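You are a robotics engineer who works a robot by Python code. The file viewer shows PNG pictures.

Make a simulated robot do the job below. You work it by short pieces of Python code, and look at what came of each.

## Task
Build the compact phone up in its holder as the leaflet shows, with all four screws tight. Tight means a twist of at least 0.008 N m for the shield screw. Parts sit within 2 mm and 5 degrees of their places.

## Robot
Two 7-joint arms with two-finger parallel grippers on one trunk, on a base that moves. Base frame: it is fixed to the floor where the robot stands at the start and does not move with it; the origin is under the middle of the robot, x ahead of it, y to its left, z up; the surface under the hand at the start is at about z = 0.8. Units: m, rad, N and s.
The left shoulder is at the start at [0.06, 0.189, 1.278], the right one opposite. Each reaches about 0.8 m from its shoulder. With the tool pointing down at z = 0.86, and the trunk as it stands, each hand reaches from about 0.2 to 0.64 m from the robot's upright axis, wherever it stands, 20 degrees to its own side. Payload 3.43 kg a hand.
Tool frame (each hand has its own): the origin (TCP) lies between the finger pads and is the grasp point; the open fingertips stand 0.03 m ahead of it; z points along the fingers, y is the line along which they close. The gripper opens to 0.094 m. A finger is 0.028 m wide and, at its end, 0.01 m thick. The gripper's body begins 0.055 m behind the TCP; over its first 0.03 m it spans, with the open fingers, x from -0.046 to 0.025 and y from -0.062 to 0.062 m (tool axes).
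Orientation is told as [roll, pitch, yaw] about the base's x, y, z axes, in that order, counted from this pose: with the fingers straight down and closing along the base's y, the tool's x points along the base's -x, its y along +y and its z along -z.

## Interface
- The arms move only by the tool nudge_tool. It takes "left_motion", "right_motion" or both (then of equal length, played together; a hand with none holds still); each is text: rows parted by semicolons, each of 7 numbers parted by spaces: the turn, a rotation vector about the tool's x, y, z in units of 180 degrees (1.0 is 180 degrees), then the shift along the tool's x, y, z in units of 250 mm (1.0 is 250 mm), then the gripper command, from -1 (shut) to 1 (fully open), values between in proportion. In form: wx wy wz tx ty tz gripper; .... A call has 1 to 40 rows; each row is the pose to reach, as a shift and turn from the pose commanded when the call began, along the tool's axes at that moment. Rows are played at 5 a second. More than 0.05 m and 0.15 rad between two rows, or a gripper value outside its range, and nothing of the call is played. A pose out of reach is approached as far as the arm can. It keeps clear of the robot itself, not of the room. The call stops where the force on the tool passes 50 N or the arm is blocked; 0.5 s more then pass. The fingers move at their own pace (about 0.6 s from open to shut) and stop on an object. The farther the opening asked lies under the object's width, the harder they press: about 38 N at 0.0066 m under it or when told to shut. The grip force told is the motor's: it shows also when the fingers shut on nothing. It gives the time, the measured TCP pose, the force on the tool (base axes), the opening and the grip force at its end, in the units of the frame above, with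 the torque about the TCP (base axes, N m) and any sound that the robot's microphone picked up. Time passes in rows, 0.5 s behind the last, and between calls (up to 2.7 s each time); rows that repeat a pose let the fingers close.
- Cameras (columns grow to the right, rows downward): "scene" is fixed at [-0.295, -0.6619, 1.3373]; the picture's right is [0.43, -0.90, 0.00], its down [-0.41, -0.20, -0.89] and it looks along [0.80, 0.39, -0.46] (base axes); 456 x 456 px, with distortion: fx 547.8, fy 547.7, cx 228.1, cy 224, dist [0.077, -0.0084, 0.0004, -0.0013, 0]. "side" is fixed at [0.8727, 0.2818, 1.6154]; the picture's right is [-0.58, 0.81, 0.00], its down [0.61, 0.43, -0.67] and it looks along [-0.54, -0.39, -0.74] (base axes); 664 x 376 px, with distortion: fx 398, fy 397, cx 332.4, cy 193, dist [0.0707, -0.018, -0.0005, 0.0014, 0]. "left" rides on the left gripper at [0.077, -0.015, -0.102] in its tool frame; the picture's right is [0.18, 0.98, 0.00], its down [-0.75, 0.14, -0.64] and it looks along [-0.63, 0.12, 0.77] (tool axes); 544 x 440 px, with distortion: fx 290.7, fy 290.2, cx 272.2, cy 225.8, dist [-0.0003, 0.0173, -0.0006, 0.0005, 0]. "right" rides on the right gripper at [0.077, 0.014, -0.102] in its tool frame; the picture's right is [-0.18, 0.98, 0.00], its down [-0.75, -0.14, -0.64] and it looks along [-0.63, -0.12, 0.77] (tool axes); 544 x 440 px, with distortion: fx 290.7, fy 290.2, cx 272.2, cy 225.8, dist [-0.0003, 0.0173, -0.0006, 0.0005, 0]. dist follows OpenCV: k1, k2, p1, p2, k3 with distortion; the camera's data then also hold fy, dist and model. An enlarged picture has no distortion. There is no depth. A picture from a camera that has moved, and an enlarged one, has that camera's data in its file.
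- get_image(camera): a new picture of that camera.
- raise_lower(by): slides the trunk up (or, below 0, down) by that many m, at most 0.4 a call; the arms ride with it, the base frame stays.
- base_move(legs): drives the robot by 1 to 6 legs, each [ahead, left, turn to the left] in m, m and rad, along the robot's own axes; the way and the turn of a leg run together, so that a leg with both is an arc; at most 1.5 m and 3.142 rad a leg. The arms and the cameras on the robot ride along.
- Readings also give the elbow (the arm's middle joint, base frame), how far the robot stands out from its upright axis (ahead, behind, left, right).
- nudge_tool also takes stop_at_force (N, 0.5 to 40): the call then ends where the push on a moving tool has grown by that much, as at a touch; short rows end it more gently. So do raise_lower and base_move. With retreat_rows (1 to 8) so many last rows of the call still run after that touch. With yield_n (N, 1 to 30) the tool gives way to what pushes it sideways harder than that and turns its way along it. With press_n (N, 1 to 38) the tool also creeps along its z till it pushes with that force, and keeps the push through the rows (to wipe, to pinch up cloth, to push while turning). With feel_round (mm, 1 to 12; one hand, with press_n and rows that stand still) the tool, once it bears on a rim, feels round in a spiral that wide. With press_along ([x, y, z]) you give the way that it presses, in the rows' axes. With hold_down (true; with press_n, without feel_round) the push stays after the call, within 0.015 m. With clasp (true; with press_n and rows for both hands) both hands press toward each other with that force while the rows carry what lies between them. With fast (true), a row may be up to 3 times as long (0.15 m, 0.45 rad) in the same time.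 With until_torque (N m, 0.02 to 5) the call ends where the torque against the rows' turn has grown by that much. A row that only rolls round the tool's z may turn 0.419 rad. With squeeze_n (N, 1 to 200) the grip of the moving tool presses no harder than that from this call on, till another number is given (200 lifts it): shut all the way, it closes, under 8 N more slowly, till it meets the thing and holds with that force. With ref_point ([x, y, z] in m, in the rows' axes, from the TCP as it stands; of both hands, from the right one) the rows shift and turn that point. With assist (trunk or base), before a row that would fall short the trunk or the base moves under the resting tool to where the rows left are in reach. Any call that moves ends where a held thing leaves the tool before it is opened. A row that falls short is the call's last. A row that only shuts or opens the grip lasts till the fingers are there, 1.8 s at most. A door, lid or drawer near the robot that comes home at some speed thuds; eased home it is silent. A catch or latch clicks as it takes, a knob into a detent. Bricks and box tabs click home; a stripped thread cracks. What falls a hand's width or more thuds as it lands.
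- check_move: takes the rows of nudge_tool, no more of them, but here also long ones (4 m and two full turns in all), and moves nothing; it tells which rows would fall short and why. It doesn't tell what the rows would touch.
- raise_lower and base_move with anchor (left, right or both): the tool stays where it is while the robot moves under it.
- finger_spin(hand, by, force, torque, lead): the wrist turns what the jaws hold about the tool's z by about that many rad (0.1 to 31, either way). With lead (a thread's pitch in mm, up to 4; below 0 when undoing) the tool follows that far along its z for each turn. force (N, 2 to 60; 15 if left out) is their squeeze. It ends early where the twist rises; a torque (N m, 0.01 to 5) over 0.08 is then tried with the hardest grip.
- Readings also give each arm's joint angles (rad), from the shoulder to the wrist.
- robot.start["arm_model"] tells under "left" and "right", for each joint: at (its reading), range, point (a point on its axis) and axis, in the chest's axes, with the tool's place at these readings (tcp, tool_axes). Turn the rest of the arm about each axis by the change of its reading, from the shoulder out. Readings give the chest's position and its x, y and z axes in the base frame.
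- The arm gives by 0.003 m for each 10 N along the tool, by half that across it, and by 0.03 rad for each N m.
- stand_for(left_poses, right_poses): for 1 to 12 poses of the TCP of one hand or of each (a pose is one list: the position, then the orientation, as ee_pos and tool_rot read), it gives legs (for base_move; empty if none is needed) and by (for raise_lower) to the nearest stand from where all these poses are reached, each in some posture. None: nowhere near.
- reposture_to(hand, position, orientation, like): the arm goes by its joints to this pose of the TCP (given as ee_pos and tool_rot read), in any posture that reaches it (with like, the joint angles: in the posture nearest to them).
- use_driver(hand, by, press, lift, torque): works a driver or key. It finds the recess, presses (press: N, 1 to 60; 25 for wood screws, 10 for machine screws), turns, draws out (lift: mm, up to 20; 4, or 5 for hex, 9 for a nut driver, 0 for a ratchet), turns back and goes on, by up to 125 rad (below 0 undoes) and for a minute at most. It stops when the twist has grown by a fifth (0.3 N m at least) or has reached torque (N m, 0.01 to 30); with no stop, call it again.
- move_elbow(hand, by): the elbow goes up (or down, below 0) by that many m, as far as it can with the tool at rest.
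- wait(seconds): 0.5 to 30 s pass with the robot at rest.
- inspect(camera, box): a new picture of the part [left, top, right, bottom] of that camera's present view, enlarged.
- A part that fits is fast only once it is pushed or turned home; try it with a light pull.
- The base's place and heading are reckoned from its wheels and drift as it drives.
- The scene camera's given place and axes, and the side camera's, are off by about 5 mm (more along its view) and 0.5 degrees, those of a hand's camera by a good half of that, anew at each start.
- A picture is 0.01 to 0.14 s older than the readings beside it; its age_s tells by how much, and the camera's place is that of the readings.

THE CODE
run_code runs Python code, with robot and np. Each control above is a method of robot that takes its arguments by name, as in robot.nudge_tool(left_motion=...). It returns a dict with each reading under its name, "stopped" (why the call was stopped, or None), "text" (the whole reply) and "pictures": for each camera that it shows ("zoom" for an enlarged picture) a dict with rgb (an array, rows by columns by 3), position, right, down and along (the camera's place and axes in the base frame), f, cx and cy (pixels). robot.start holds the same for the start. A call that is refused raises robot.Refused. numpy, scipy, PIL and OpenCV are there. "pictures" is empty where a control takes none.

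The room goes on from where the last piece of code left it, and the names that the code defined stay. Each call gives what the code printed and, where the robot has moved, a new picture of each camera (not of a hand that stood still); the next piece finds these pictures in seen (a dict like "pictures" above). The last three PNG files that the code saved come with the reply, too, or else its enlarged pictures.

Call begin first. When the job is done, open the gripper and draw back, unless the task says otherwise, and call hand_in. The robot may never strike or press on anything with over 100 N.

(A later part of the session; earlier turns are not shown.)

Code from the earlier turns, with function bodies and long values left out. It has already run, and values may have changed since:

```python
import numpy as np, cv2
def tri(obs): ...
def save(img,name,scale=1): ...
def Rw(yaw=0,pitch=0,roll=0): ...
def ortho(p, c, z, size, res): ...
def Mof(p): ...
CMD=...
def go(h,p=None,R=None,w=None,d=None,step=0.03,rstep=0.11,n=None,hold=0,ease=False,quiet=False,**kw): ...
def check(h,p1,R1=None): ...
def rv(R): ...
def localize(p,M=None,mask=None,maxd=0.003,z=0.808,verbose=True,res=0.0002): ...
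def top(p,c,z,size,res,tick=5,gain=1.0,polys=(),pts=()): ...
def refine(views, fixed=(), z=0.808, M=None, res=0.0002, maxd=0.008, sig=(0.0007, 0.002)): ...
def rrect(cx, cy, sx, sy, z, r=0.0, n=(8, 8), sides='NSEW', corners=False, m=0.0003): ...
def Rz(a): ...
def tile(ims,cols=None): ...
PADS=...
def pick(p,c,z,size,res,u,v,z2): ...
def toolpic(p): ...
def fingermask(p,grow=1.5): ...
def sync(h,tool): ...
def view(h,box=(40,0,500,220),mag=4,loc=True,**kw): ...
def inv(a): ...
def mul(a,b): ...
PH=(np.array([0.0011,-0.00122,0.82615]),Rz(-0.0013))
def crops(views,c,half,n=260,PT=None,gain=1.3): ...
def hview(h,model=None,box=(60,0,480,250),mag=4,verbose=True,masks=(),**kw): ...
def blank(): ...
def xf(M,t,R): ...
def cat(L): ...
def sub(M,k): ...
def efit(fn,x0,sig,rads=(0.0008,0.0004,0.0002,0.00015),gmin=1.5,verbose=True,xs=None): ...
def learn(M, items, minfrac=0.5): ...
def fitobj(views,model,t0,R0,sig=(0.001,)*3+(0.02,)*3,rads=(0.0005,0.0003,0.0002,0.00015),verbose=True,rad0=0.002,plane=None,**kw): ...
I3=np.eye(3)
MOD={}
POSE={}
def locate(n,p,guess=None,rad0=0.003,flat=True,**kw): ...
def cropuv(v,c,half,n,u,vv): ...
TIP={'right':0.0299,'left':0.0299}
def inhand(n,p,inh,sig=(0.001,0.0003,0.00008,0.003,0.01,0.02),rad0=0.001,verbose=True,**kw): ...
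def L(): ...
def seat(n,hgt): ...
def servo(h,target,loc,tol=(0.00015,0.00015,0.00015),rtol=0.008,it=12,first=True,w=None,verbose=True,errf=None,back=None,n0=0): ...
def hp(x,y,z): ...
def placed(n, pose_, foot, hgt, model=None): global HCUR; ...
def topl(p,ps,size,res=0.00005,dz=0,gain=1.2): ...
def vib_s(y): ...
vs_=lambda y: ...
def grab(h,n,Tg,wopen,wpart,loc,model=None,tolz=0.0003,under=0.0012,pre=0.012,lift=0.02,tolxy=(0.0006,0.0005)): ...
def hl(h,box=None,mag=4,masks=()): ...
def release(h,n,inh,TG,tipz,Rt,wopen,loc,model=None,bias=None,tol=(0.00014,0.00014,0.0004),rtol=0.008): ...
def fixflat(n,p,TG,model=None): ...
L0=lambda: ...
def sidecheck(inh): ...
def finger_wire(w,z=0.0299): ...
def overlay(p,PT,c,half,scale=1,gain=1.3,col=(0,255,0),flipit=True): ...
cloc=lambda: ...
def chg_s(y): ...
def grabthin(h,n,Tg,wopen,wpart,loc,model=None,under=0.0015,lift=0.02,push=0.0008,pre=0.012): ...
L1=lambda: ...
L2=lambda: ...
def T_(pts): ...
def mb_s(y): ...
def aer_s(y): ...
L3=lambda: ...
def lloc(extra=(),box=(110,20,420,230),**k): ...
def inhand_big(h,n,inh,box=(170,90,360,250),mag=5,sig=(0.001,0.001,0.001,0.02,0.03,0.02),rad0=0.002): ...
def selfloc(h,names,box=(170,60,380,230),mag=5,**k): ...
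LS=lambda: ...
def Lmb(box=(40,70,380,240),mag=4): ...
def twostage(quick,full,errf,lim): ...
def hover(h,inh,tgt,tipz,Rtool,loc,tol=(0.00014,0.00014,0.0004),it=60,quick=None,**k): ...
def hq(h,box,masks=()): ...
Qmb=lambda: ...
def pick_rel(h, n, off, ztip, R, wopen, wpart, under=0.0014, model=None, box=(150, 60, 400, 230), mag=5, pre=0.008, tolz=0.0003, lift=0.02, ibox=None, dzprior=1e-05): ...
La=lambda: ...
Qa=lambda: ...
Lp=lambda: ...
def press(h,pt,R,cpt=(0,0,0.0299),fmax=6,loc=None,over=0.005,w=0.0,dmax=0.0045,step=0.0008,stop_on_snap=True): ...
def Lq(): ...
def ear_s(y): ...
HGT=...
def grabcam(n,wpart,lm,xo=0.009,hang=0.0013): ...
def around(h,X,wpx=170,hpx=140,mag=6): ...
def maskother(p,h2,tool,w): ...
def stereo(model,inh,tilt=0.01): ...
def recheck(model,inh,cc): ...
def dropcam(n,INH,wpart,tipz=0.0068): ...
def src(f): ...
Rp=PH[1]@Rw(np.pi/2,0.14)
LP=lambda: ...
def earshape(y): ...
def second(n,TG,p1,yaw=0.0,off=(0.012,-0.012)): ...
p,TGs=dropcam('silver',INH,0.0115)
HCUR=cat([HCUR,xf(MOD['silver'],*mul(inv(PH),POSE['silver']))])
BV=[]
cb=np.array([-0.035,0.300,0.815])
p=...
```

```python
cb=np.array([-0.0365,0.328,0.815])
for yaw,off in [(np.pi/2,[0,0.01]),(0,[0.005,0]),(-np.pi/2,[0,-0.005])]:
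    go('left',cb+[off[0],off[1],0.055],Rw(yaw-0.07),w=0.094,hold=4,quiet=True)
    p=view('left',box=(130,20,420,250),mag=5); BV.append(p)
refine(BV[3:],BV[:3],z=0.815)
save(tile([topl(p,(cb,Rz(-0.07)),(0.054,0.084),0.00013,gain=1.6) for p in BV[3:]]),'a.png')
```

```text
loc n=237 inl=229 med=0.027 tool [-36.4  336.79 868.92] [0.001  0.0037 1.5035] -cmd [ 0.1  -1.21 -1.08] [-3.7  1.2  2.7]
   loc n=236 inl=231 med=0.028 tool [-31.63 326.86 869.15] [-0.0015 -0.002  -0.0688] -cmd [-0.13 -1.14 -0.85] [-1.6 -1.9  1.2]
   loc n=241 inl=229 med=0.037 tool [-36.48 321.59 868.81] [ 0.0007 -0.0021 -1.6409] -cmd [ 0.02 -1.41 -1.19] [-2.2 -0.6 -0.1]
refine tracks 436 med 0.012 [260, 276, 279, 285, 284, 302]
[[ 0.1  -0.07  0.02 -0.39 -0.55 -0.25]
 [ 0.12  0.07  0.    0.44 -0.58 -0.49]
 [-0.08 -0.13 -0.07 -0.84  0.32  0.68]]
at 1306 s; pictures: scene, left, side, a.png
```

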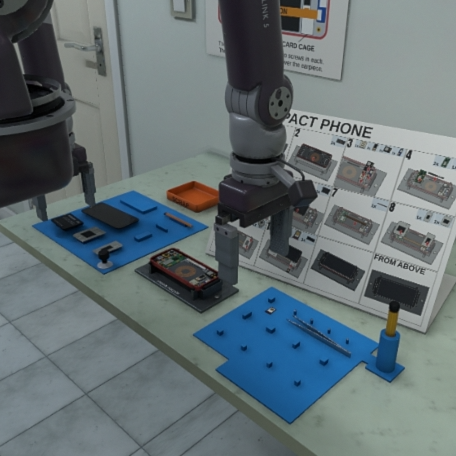

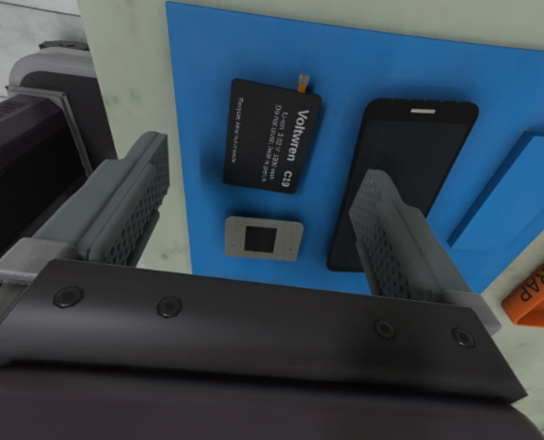

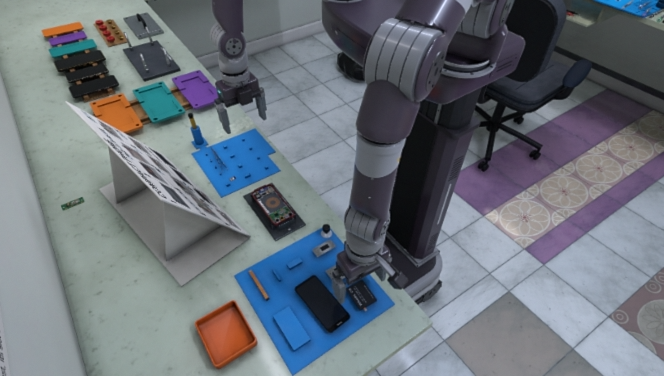

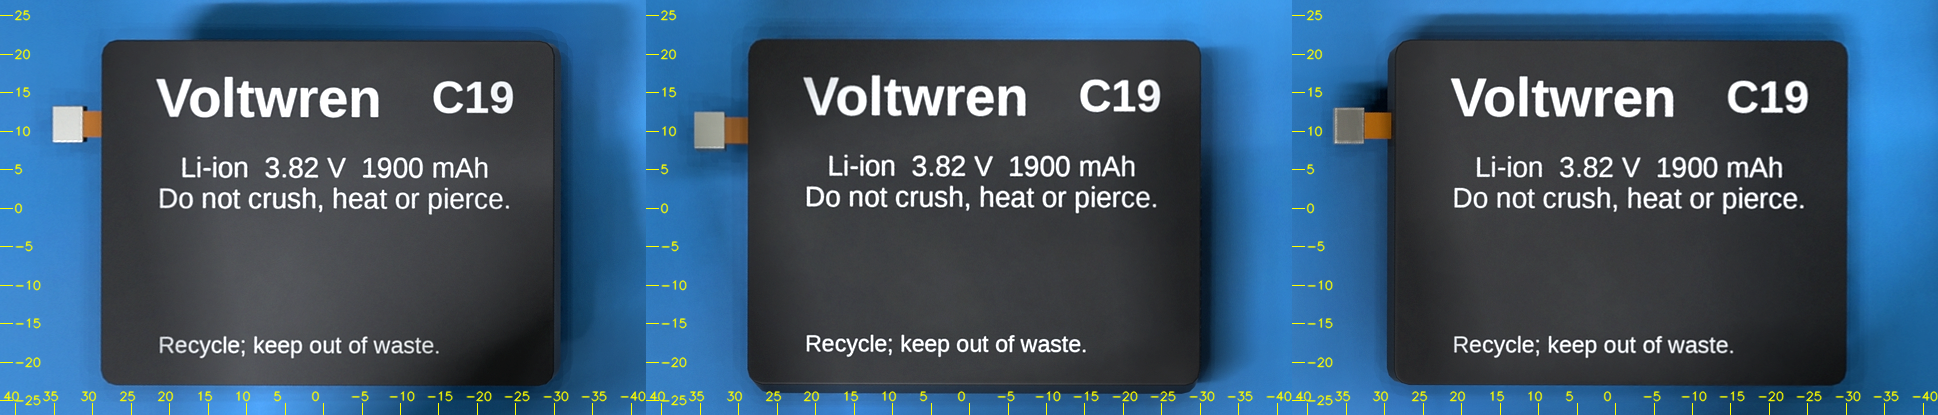

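```python
def edgemodel(p,ps,size,res=0.00006,gmin=25,nmax=400,dz=0,keep=None,sig=1.2,mind=0.0005):
    # edge points (with tangents) of the flat pattern in plane z=dz of frame ps
    q=dict(p); t,R=ps; q['position']=R.T@(p['position']-t); q['right'],q['down'],q['along']=(R.T@Mof(p)).T
    o=ortho(q,[0,0],dz,size,res); g=cv2.GaussianBlur(cv2.cvtColor(o,cv2.COLOR_RGB2GRAY).astype(np.float32),(0,0),sig)
    gx,gy=cv2.Sobel(g,cv2.CV_32F,1,0)/8,cv2.Sobel(g,cv2.CV_32F,0,1)/8; m=np.hypot(gx,gy)
    E=cv2.Canny(g.astype(np.uint8),gmin*4,gmin*8,L2gradient=True); v,u=np.nonzero(E)
    Jxx,Jyy,Jxy=[cv2.GaussianBlur(a,(0,0),2.0) for a in (gx*gx,gy*gy,gx*gy)]; coh=np.sqrt((Jxx-Jyy)**2+4*Jxy**2)/(Jxx+Jyy+1e-6)
    k=coh[v,u]>0.9; v,u=v[k],u[k]; nx,ny=gx[v,u]/m[v,u],gy[v,u]/m[v,u]
    from scipy.ndimage import map_coordinates as mc
    a,b,c=[mc(m,[v+s*ny,u+s*nx],order=1) for s in (-1,0,1)]; off=np.clip(0.5*(a-c)/(a-2*b+c-1e-9),-1,1)
    uu,vv=u+off*nx,v+off*ny; sx,sy=size
    P_=np.c_[sx/2-vv*res,sy/2-uu*res,np.full(len(u),dz)]; N=np.c_[-ny,-nx]; T=np.c_[-N[:,1],N[:,0],0*nx]
    if keep is not None: k=keep(P_); P_,T,b=P_[k],T[k],b[k]
    idx=[]
    for i in np.random.RandomState(0).permutation(len(P_)):
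        if not idx or np.min(np.linalg.norm(P_[idx]-P_[i],axis=1))>mind: idx.append(i)
        if len(idx)>=nmax: break
    return P_[idx],T[idx]
def silh(cam,sx,sy,r,h,n=(12,14),zt=0.0,ox=0,oy=0):
    # outline of a rounded slab as seen from cam (slab frame)
    L=[]
    for s,(nx,ny) in dict(N=(1,0),S=(-1,0),W=(0,1),E=(0,-1)).items():
        near=(cam[0]-ox)*nx+(cam[1]-oy)*ny>(sx if nx else sy)/2
        L.append(rrect(ox,oy,sx,sy,-h if near else zt,r,n,s))
    return cat(L)
ps=(cb+Rz(-0.07)@[-0.00055,-0.00065,0],Rz(-0.07))
inb=lambda P_:(np.abs(P_[:,0])<0.0205)&(np.abs(P_[:,1])<0.027)
for it in range(2):
    TXT=edgemodel(BV[4],ps,(0.044,0.058),keep=inb,gmin=12,mind=0.0008); TXT=learn(TXT,[(v,ps) for v in BV[3:]],0.6); print(len(TXT[0]))
    ps=fitobj(BV,TXT,*ps,sig=(0.001,0.001,0.001,0.01,0.01,0.01),rad0=0,rads=(0.0003,0.0002,0.00015))
cams=[ps[1].T@(v['position']-ps[0]) for v in BV]
def fn(x): return [(v,xf(silh(c,x[0],x[1],0.003,x[2]),ps[0]+ps[1]@[x[3],x[4],0],ps[1]@Rz(x[5]))) for v,c in zip(BV,cams)]
x=efit(fn,[0.0448,0.0588,0.0035,0,0,0],[0.0005,0.0005,0.001,0.0005,0.0005,0.01],rads=(0.0005,0.0003,0.0002,0.00015)); print(np.round(x*1000,3),np.round(efit.sd*1000,3))
xb=x
save(tile([overlay(v,cat([M,xf(TXT,*ps)]),ps[0],0.042,0.7,gain=1.8) for v,M in fn(x)[3:]]),'a.png')
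```

```text
117
   obj inl 661/702 [-37.28 327.37 815.36] rpy [-0.0014  0.0002 -0.0698] sd [0.   0.   0.01 0.4  0.48 0.14]
400
   obj inl 2376/2400 [-37.3  327.36 815.38] rpy [-0.0001 -0.0008 -0.0696] sd [0.   0.   0.   0.2  0.23 0.07]
   efit vis 311 found 310 inl 238 med 0.025
[44.682 58.707  4.022  0.097  0.019 -2.4  ] [0.008 0.01  0.023 0.004 0.005 0.17 ]
at 1306 s; pictures: a.png
```

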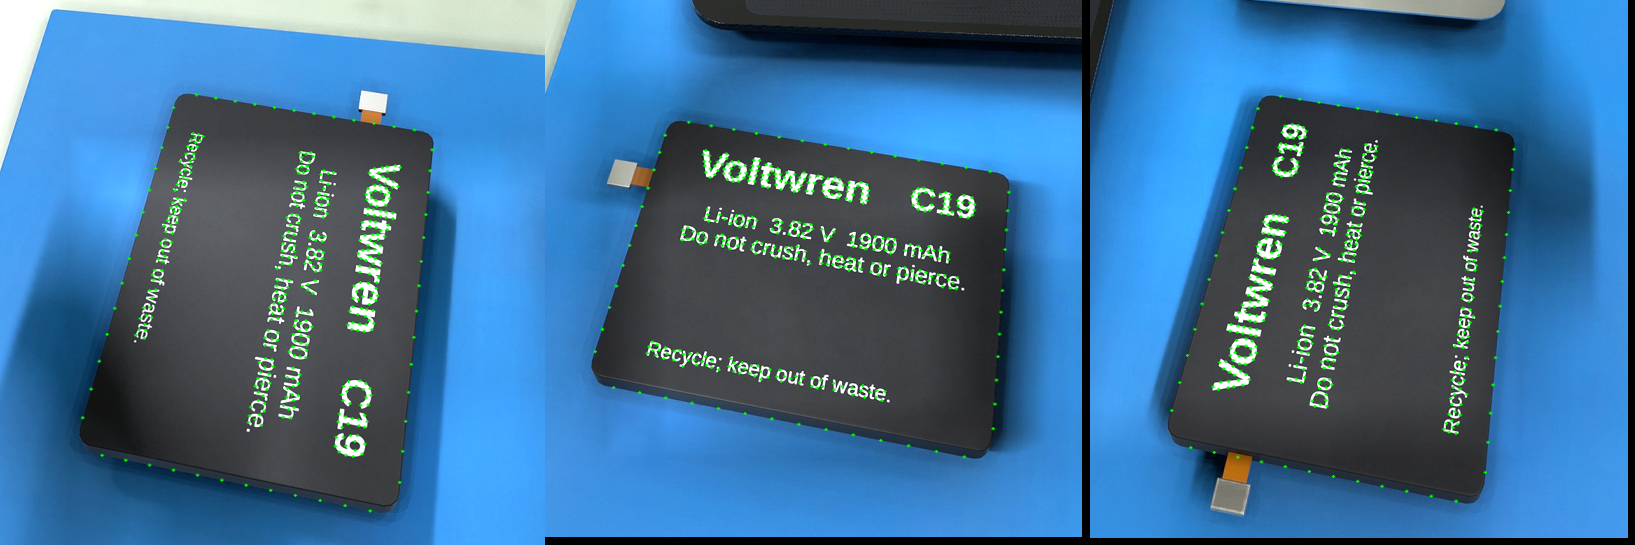

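```python
def farsil(cam,sx,sy,r,n=(16,20),zt=0.0):
    L=[rrect(0,0,sx,sy,zt,r,n,s) for s,(nx,ny) in dict(N=(1,0),S=(-1,0),W=(0,1),E=(0,-1)).items() if not cam[0]*nx+cam[1]*ny>(sx if nx else sy)/2-0.002]
    return cat(L)
def fn(x): return [(v,xf(farsil(c,x[0],x[1],0.003,zt=x[2]),ps[0]+ps[1]@[x[3],x[4],0],ps[1]@Rz(x[5]))) for v,c in zip(BV,cams)]
x=efit(fn,[0.0448,0.0588,0.0,0,0,0],[0.0005,0.0005,0.0005,0.0005,0.0005,0.01],rads=(0.0005,0.0003,0.0002,0.00015)); print(np.round(x*1000,3),np.round(efit.sd*1000,3))
pb=(ps[0]+ps[1]@[x[3],x[4],0],ps[1]@Rz(x[5]))
MOD['batt']=xf(TXT,*mul(inv(pb),ps)); POSE['batt']=pb; print(pb[0],rv(pb[1]))
def plug(y): return cat([rrect(y[0],y[1],y[2],y[3],y[4],0,(5,5))])
def fn2(y): return [(v,xf(plug(y),*pb)) for v in BV]
y=efit(fn2,[0.0112,0.0345,0.0048,0.004,-0.0022],[0.0005]*4+[0.001],rads=(0.0006,0.0004,0.0002,0.00015)); print('plug',np.round(y*1000,2))
print(PADS['batt'])
save(tile([overlay(v,M,pb[0]+pb[1]@[0.011,0.033,-0.002],0.008,3,gain=1.6) for v,M in fn2(y)[3:]]),'a.png')
```

```text
efit vis 312 found 312 inl 288 med 0.017
[44.876 58.82  -0.234  0.155  0.075 -2.377] [0.008 0.015 0.013 0.003 0.004 0.155]
[-0.0371  0.3274  0.8154] [-0.0002 -0.0008 -0.0719]
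   efit vis 117 found 117 inl 108 med 0.027
plug [11.43 34.9   4.76  3.93 -1.86]
(-3.5, -6.52, 45, 59)
at 1306 s; pictures: a.png
```

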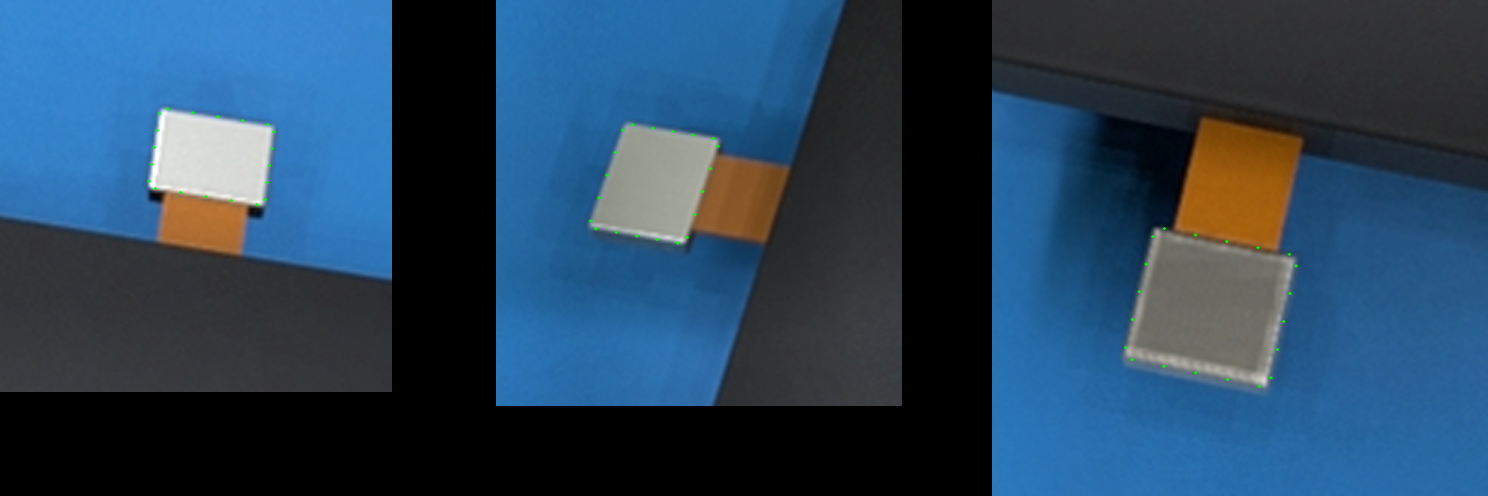

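```python
MOD['batt']=cat([MOD['batt'],learn(plug(y),[(v,pb) for v in BV[3:]],0.5)]); HGT['batt']=0.0043
IB=pick_rel('left','batt',(0,0),-0.0038,Rw(-np.pi/2),0.054,0.045,under=0.0016,box=(170,70,380,240),mag=5)
q=inhand_big.q; save(overlay(toolpic(q),xf(MOD['batt'],*IB),IB[0],0.042,1,gain=1.6),'a.png')
print(np.round(rv(IB[1]@Rw(-np.pi/2))*1000,1))
```

```text
seen [0.1  0.75 0.03] 0.0005 359/420
   servo True n=2 [[-0.06, -0.11, -0.07], ['again', -0.09, -0.12, -0.04]] turn [-4.   3.7  1.7] fit 0.99 17s
   known [ 0.24  0.15 26.16]
L t=1314 cmd [-37.03 328.18 841.61] [ 0.001 -0.    -1.642] rd-cmd [-1.5 -1.5 -1. ] F [-0.  -0.1 -0.1] w=44.8 gf=5.0  
   in hand [ 0.39  0.01 26.07] [ 9.2 -0.8 -0.9] 410/420
[5.8 3.5 0.9]
at 1315 s; pictures: scene, left, side, a.png
```

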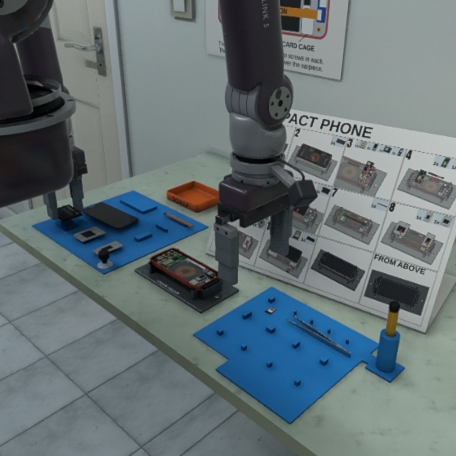

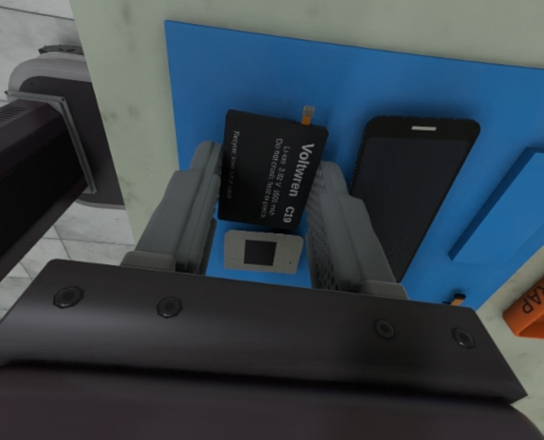

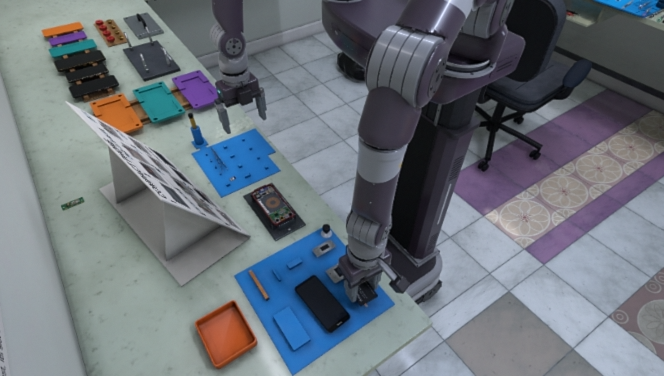

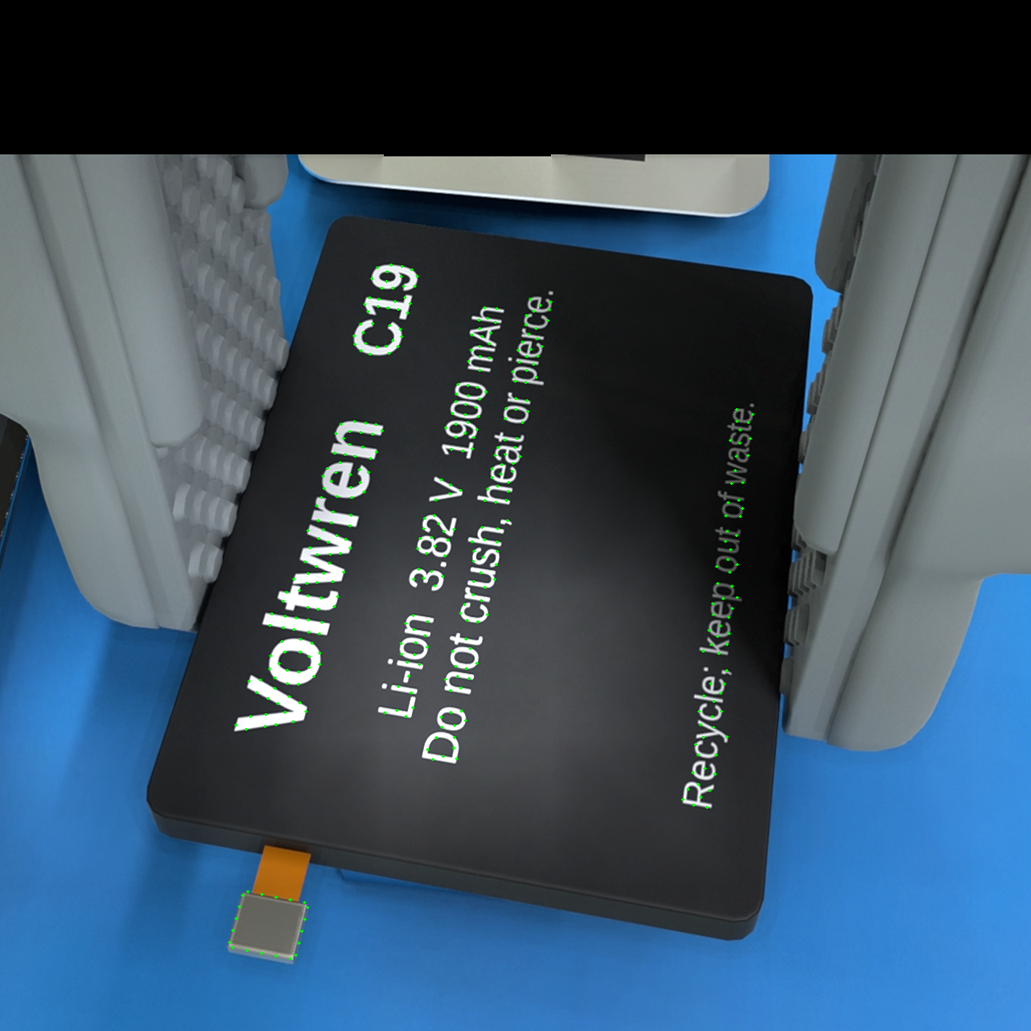

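```python
go('left',d=[0,0,0.045],quiet=True)
TGb=seat('batt',HGT['batt']); Rt=TGb[1]@IB[1].T
go('left',TGb[0]-Rt@IB[0]+[0,0,0.05],Rt,quiet=True,step=0.025)
mkb=lambda:[(mul(mul(CMD['left'],IB),(np.array([0,0.0,0]),I3)),0.048,0.062,-0.005,0.0005),(mul(mul(CMD['left'],IB),(np.array([0.0114,0.033,0]),I3)),0.008,0.011,-0.004,0)]
Lb=lambda:hview('left',HCUR,box=(170,30,380,250),mag=4.5,verbose=False,masks=mkb(),rad0=0.003)
go('left',TGb[0]-Rt@IB[0]+[0,0,0.016],Rt,quiet=True,step=0.012,hold=4)
p=Lb(); print(p['q_fit'],np.round((p['tool'][0]-CMD['left'][0])*1000,2)); sync('left',p['tool'])
p=hover('left',IB,TGb,0.010,Rt,Lb,tol=(0.0006,)*3,it=3)
IB2=inhand_big('left','batt',IB,box=(200,90,350,240),mag=6)
save(overlay(p,xf(HCUR,*PH),hp(0,10,0),0.065,0.9,gain=1.6),'a.png')
```

```text
0.6721763085399449 [0.03 0.81 2.04]
   servo True n=3 [[0.39, -0.84, -0.2], ['again', -0.02, -0.03, -0.01]] turn [-0.3  2.2  2.7] fit 0.70 26s
   in hand [ 0.42  0.   25.98] [0.3 1.8 0.1] 413/420
at 1326 s; pictures: scene, left, side, a.png
```

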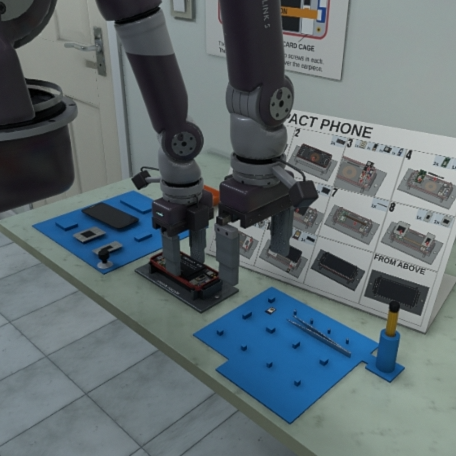

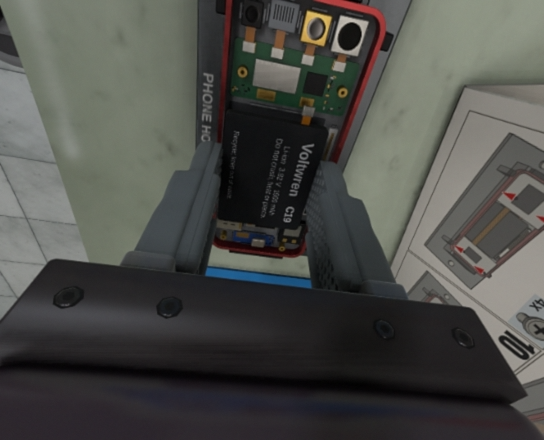

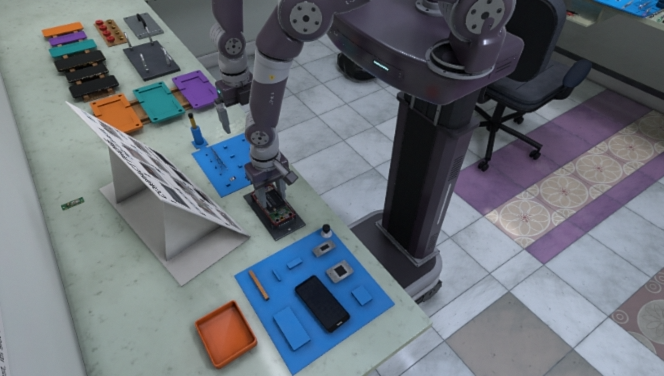

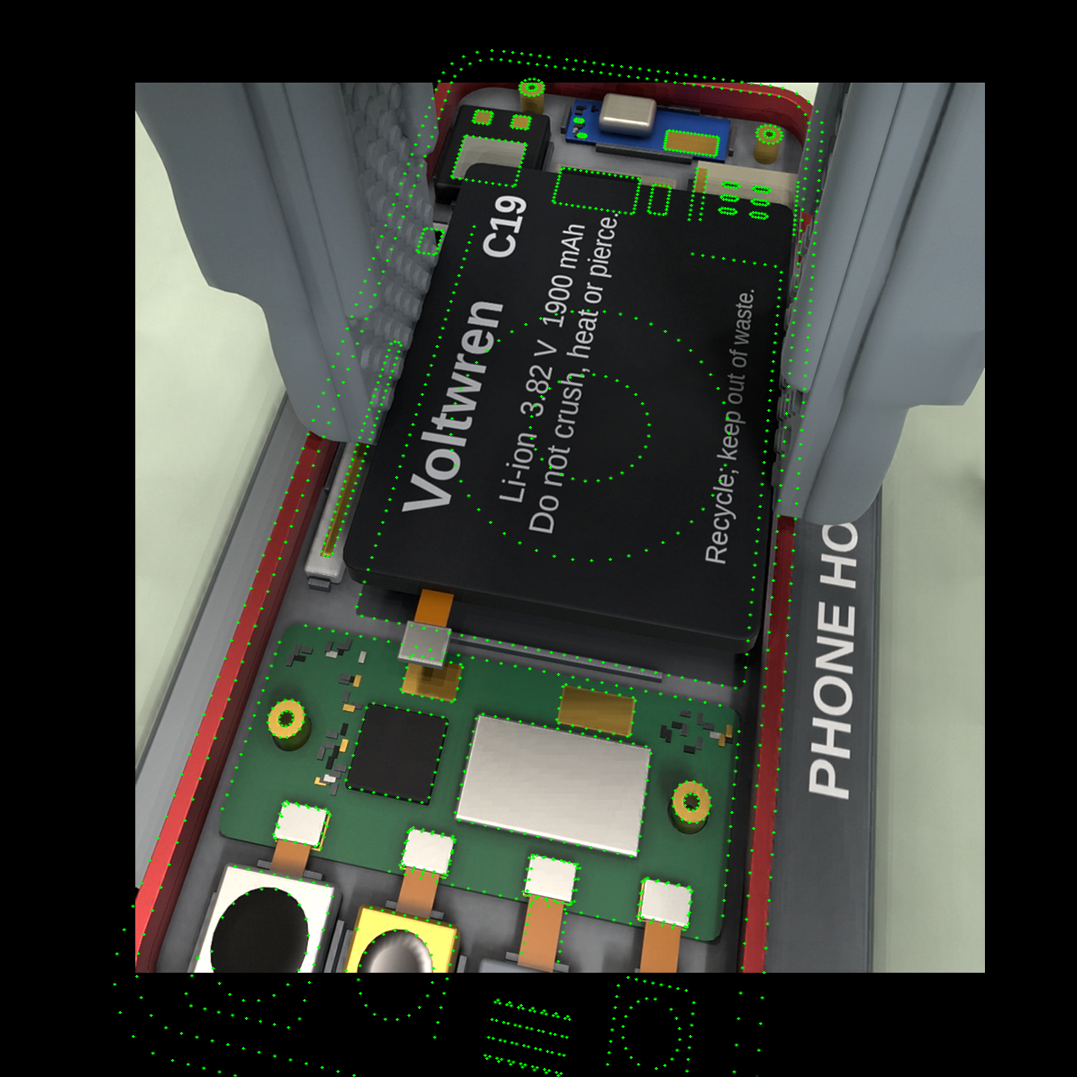

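```python
IB=((IB[0]+IB2[0])/2,IB2[1]); Rt=TGb[1]@IB[1].T
Qb=lambda:hq('left',(190,30,370,200),mkb())
def ef_(p):
    o=mul(p['tool'],IB); e=o[0]-TGb[0]; e[2]=p['tool'][0][2]-(PH[0][2]+0.0069+TIP['left']); return e,rv(o[1]@TGb[1].T)*[0.4,0.4,1]
t=TGb[0]-Rt@IB[0]; t[2]=PH[0][2]+0.0069+TIP['left']
p=servo('left',(t,Rt),twostage(Qb,Lb,ef_,np.array([0.00026,0.00026,0.0005])),tol=(0.00014,0.00014,0.0004),rtol=0.0035,it=70,errf=ef_,n0=1)
IB3=inhand('batt',p,IB,sig=(0.001,0.001,0.001,0.02,0.03,0.02))
o=mul(inv(TGb),mul(p['tool'],IB3)); print('before release',np.round(o[0]*1000,2),np.round(rv(o[1])*1000,1))
if p['ok'] and np.abs(o[0][:2]).max()<0.00022:
    go('left',w=0.0495,n=1,hold=1); sync('left',p['tool'])
    go('left',d=[0,0,0.01],quiet=True); go('left',d=[0,0,0.012],w=0.08,hold=4,quiet=True)
    p=hview('left',HCUR,box=(170,30,380,250),mag=5,verbose=False,masks=[(TGb,0.048,0.062,-0.005,0.0005)],rad0=0.003); sync('left',p['tool']); p['mask']=fingermask(p)
    o=fitobj(p,MOD['batt'],*TGb,sig=(0.001,0.001,0.001,0.03,0.03,0.03),rad0=0.0015,verbose=False); rel=mul(inv(TGb),o)
    print('off seat',np.round(rel[0]*1000,2),'turn',np.round(rv(rel[1])*1000,1),'fit %d/%d'%(efit.inl,efit.n),'cam %.2f'%p['q_fit'])
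    save(overlay(p,None,hp(0,0,0),0.055,1,gain=1.6),'a.png')
else: blank()
```

```text
servo True n=5 [[0.17, -0.0, 0.16], ['again', -0.11, 0.13, -0.15]] turn [0.6 1.2 2.5] fit 0.67 40s
   in hand [ 0.41 -0.   26.  ] [ 0.5 -1.2  0.4] 414/420
before release [-0.12  0.14  6.45] [0.4 3.5 2.1]
L t=1336 cmd [ -2.57  -8.   863.05] [ 0.006 -0.005 -1.571] rd-cmd [-0.3  0.2 -0.4] F [-0.1 -0.2  0. ] w=49.7 gf=0.1  
off seat [ 0.02  0.05 -0.15] turn [-1.5 -1.2 -3.1] fit 408/420 cam 0.72
at 1338 s; pictures: scene, left, side, a.png
```

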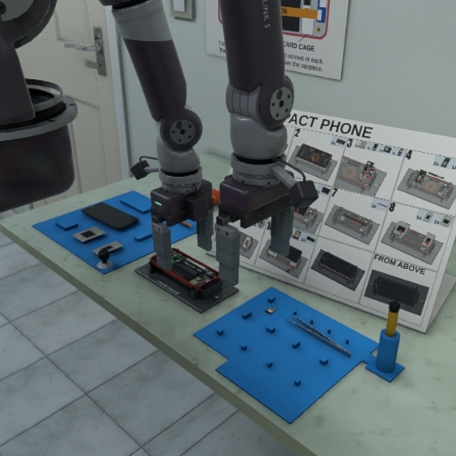

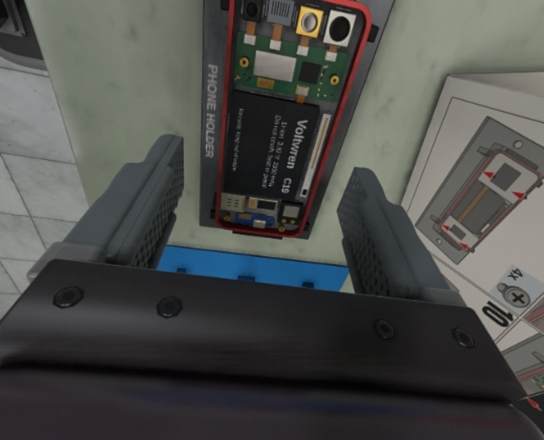

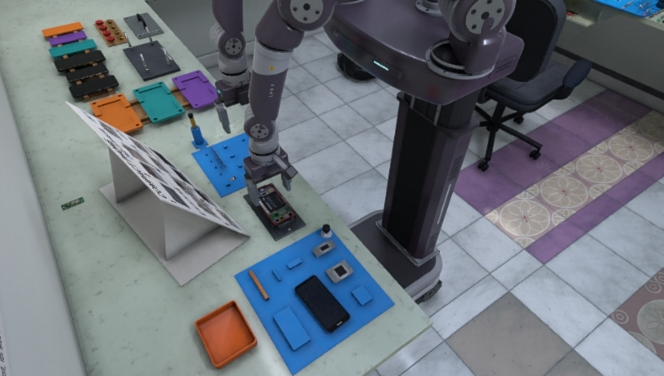

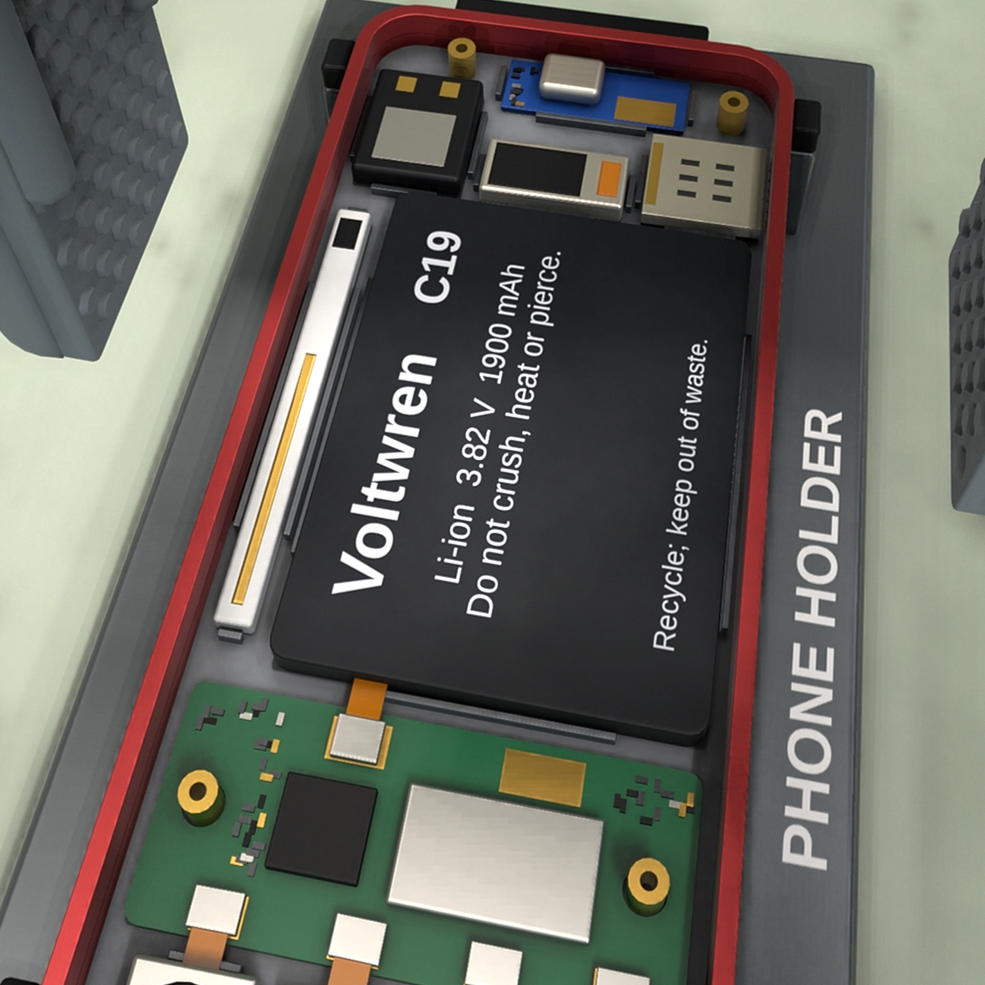

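```python
POSE['batt']=o; HGT['batt']=0.00415
placed('batt',o,PADS['batt'],HGT['batt'],sub(MOD['batt'],np.arange(len(MOD['batt'][0]))%2==0))
LL=lambda:hl('left',box=(170,30,380,220),mag=4)
hd,p=press('left',(-2,2,4.15),PH[1]@Rw(-np.pi/2),cpt=(0,0,0.030),loc=LL,fmax=7)
blank()
```

```text
L t=1346 cmd [ -0.9    0.78 859.7 ] [ 0.    -0.    -1.572] rd-cmd [-1.1 -1.1  1.1] F [-0.9  0.1  2.7] w=0.1 gf=17.5  | heard: snap
   pressed [0.0, 0.2, 2.7] contact at [-1.68  1.74  4.07] fit 0.56 heard ['heard: snap']
at 1347 s; pictures: scene, left, side, z.png
```

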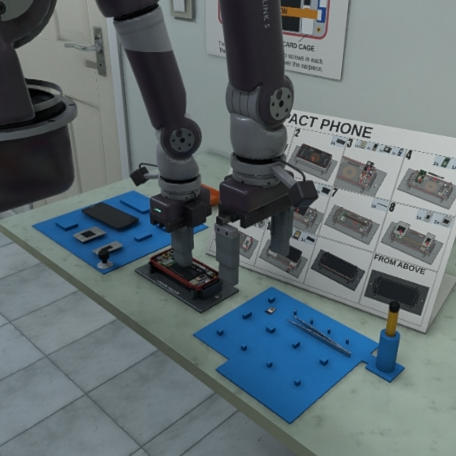

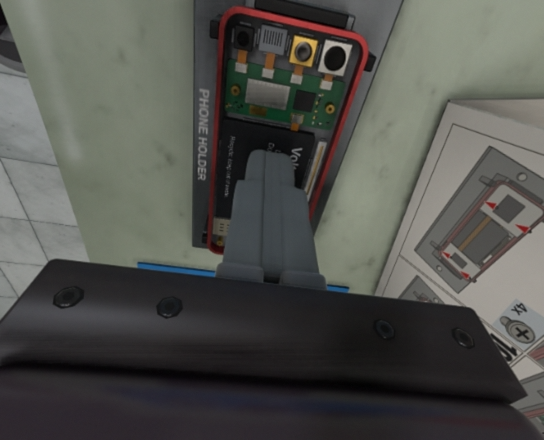

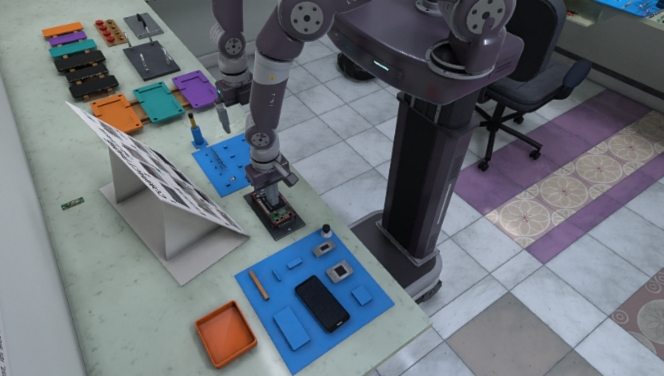

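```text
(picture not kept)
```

```python
go('left',d=[0,0,0.06],quiet=True)
go('left',[0.03,0.12,0.93],Rw(-np.pi/2),w=0.094,quiet=True)
cr=np.array([0.134,0.176,0.813]); RBV=[]
for yaw,off in [(-np.pi/2,[0,-0.012]),(0,[0.005,0])]:
    go('left',cr+[off[0],off[1],0.07],Rw(yaw),w=0.094,hold=4,quiet=True)
    p=view('left',box=(100,0,440,250),mag=5,loc=False); RBV.append(p)
save(np.vstack([top(p,cr,0.813,(0.06,0.12),0.0001,gain=1.4) for p in RBV]),'a.png')
```

```text
at 1356 s; pictures: scene, left, side, a.png
```

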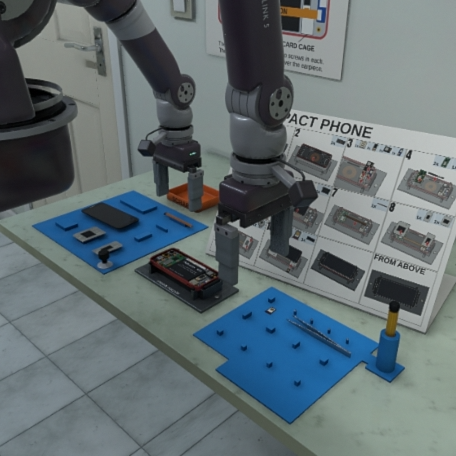

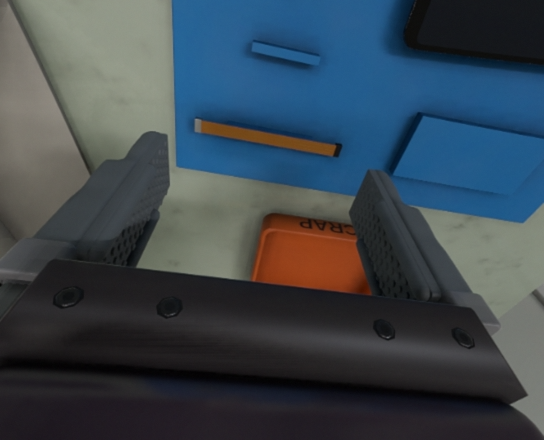

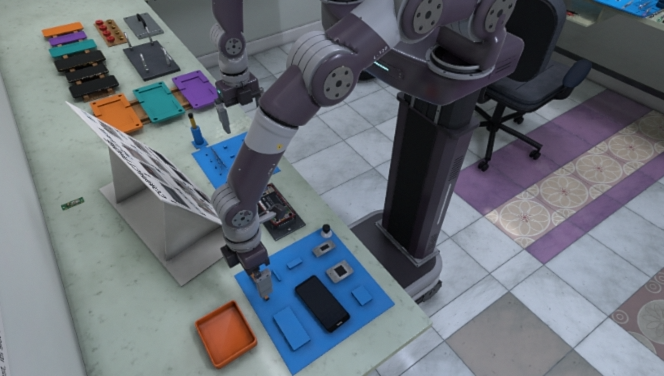

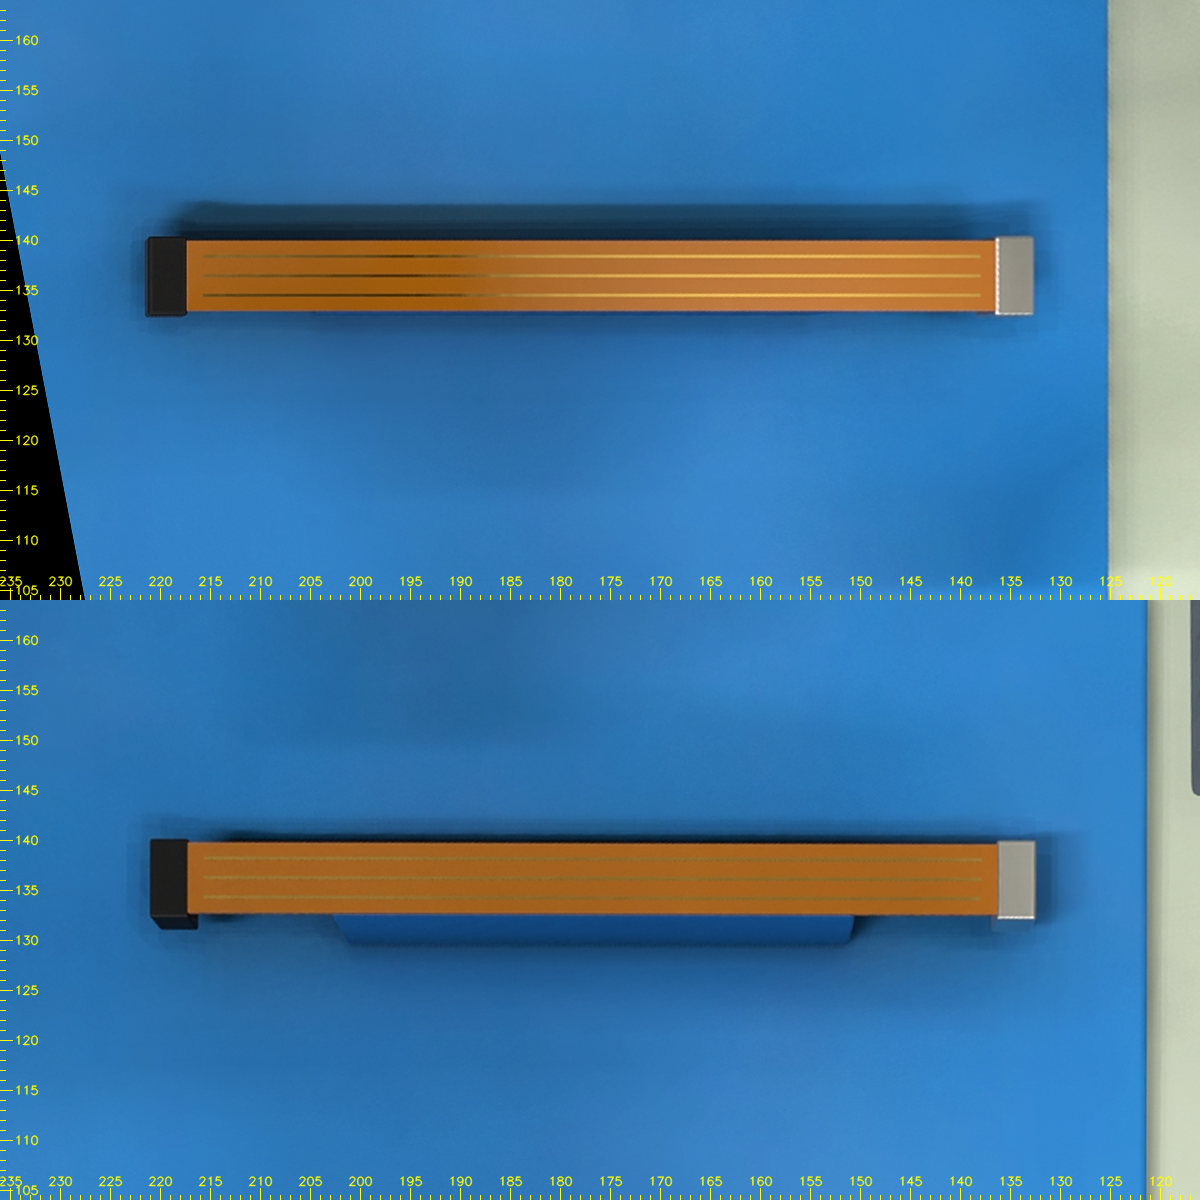

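```python
cr=np.array([0.1363,0.1765,0.812])
for yaw,off,dz in [(0,[0.0,0],0.045),(np.pi/2,[0,0.012],0.06)]:
    print(check('left',cr+[off[0],off[1],dz],Rw(yaw)))
    go('left',cr+[off[0],off[1],dz],Rw(yaw),w=0.094,hold=4,quiet=True)
    p=view('left',box=(100,0,440,250),mag=5,loc=False); RBV.append(p)
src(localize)
for i,p in enumerate(RBV):
    try: q=localize(p,mask=p['mask'])
    except Exception as e: print(i,'fail',repr(e)[:100])
save(tile([cv2.resize(p['rgb'],None,fx=0.28,fy=0.28,interpolation=cv2.INTER_AREA) for p in RBV]),'a.png')
```

```text
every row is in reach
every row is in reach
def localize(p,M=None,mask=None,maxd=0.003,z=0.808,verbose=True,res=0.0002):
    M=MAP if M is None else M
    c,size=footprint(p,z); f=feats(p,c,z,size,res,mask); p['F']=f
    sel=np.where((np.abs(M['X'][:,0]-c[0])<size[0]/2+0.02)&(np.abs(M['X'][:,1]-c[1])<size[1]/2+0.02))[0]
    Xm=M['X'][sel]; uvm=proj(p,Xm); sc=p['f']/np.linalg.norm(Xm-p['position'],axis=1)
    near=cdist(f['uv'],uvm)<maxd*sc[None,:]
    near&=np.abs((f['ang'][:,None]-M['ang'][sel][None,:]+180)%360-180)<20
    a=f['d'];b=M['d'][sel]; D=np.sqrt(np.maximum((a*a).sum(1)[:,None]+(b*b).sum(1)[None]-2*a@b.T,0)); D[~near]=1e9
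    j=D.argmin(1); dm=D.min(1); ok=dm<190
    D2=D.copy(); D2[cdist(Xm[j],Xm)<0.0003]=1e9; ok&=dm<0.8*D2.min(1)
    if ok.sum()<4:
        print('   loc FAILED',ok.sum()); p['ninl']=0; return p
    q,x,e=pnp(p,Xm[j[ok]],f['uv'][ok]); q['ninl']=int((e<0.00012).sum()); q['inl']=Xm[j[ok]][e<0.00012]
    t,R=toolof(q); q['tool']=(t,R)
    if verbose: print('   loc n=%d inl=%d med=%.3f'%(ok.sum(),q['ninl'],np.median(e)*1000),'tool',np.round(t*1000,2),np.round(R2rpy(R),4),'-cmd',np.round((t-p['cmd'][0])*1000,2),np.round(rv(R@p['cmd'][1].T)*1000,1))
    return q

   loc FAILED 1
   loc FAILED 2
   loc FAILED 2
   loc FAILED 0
at 1361 s; pictures: scene, left, side, a.png
```

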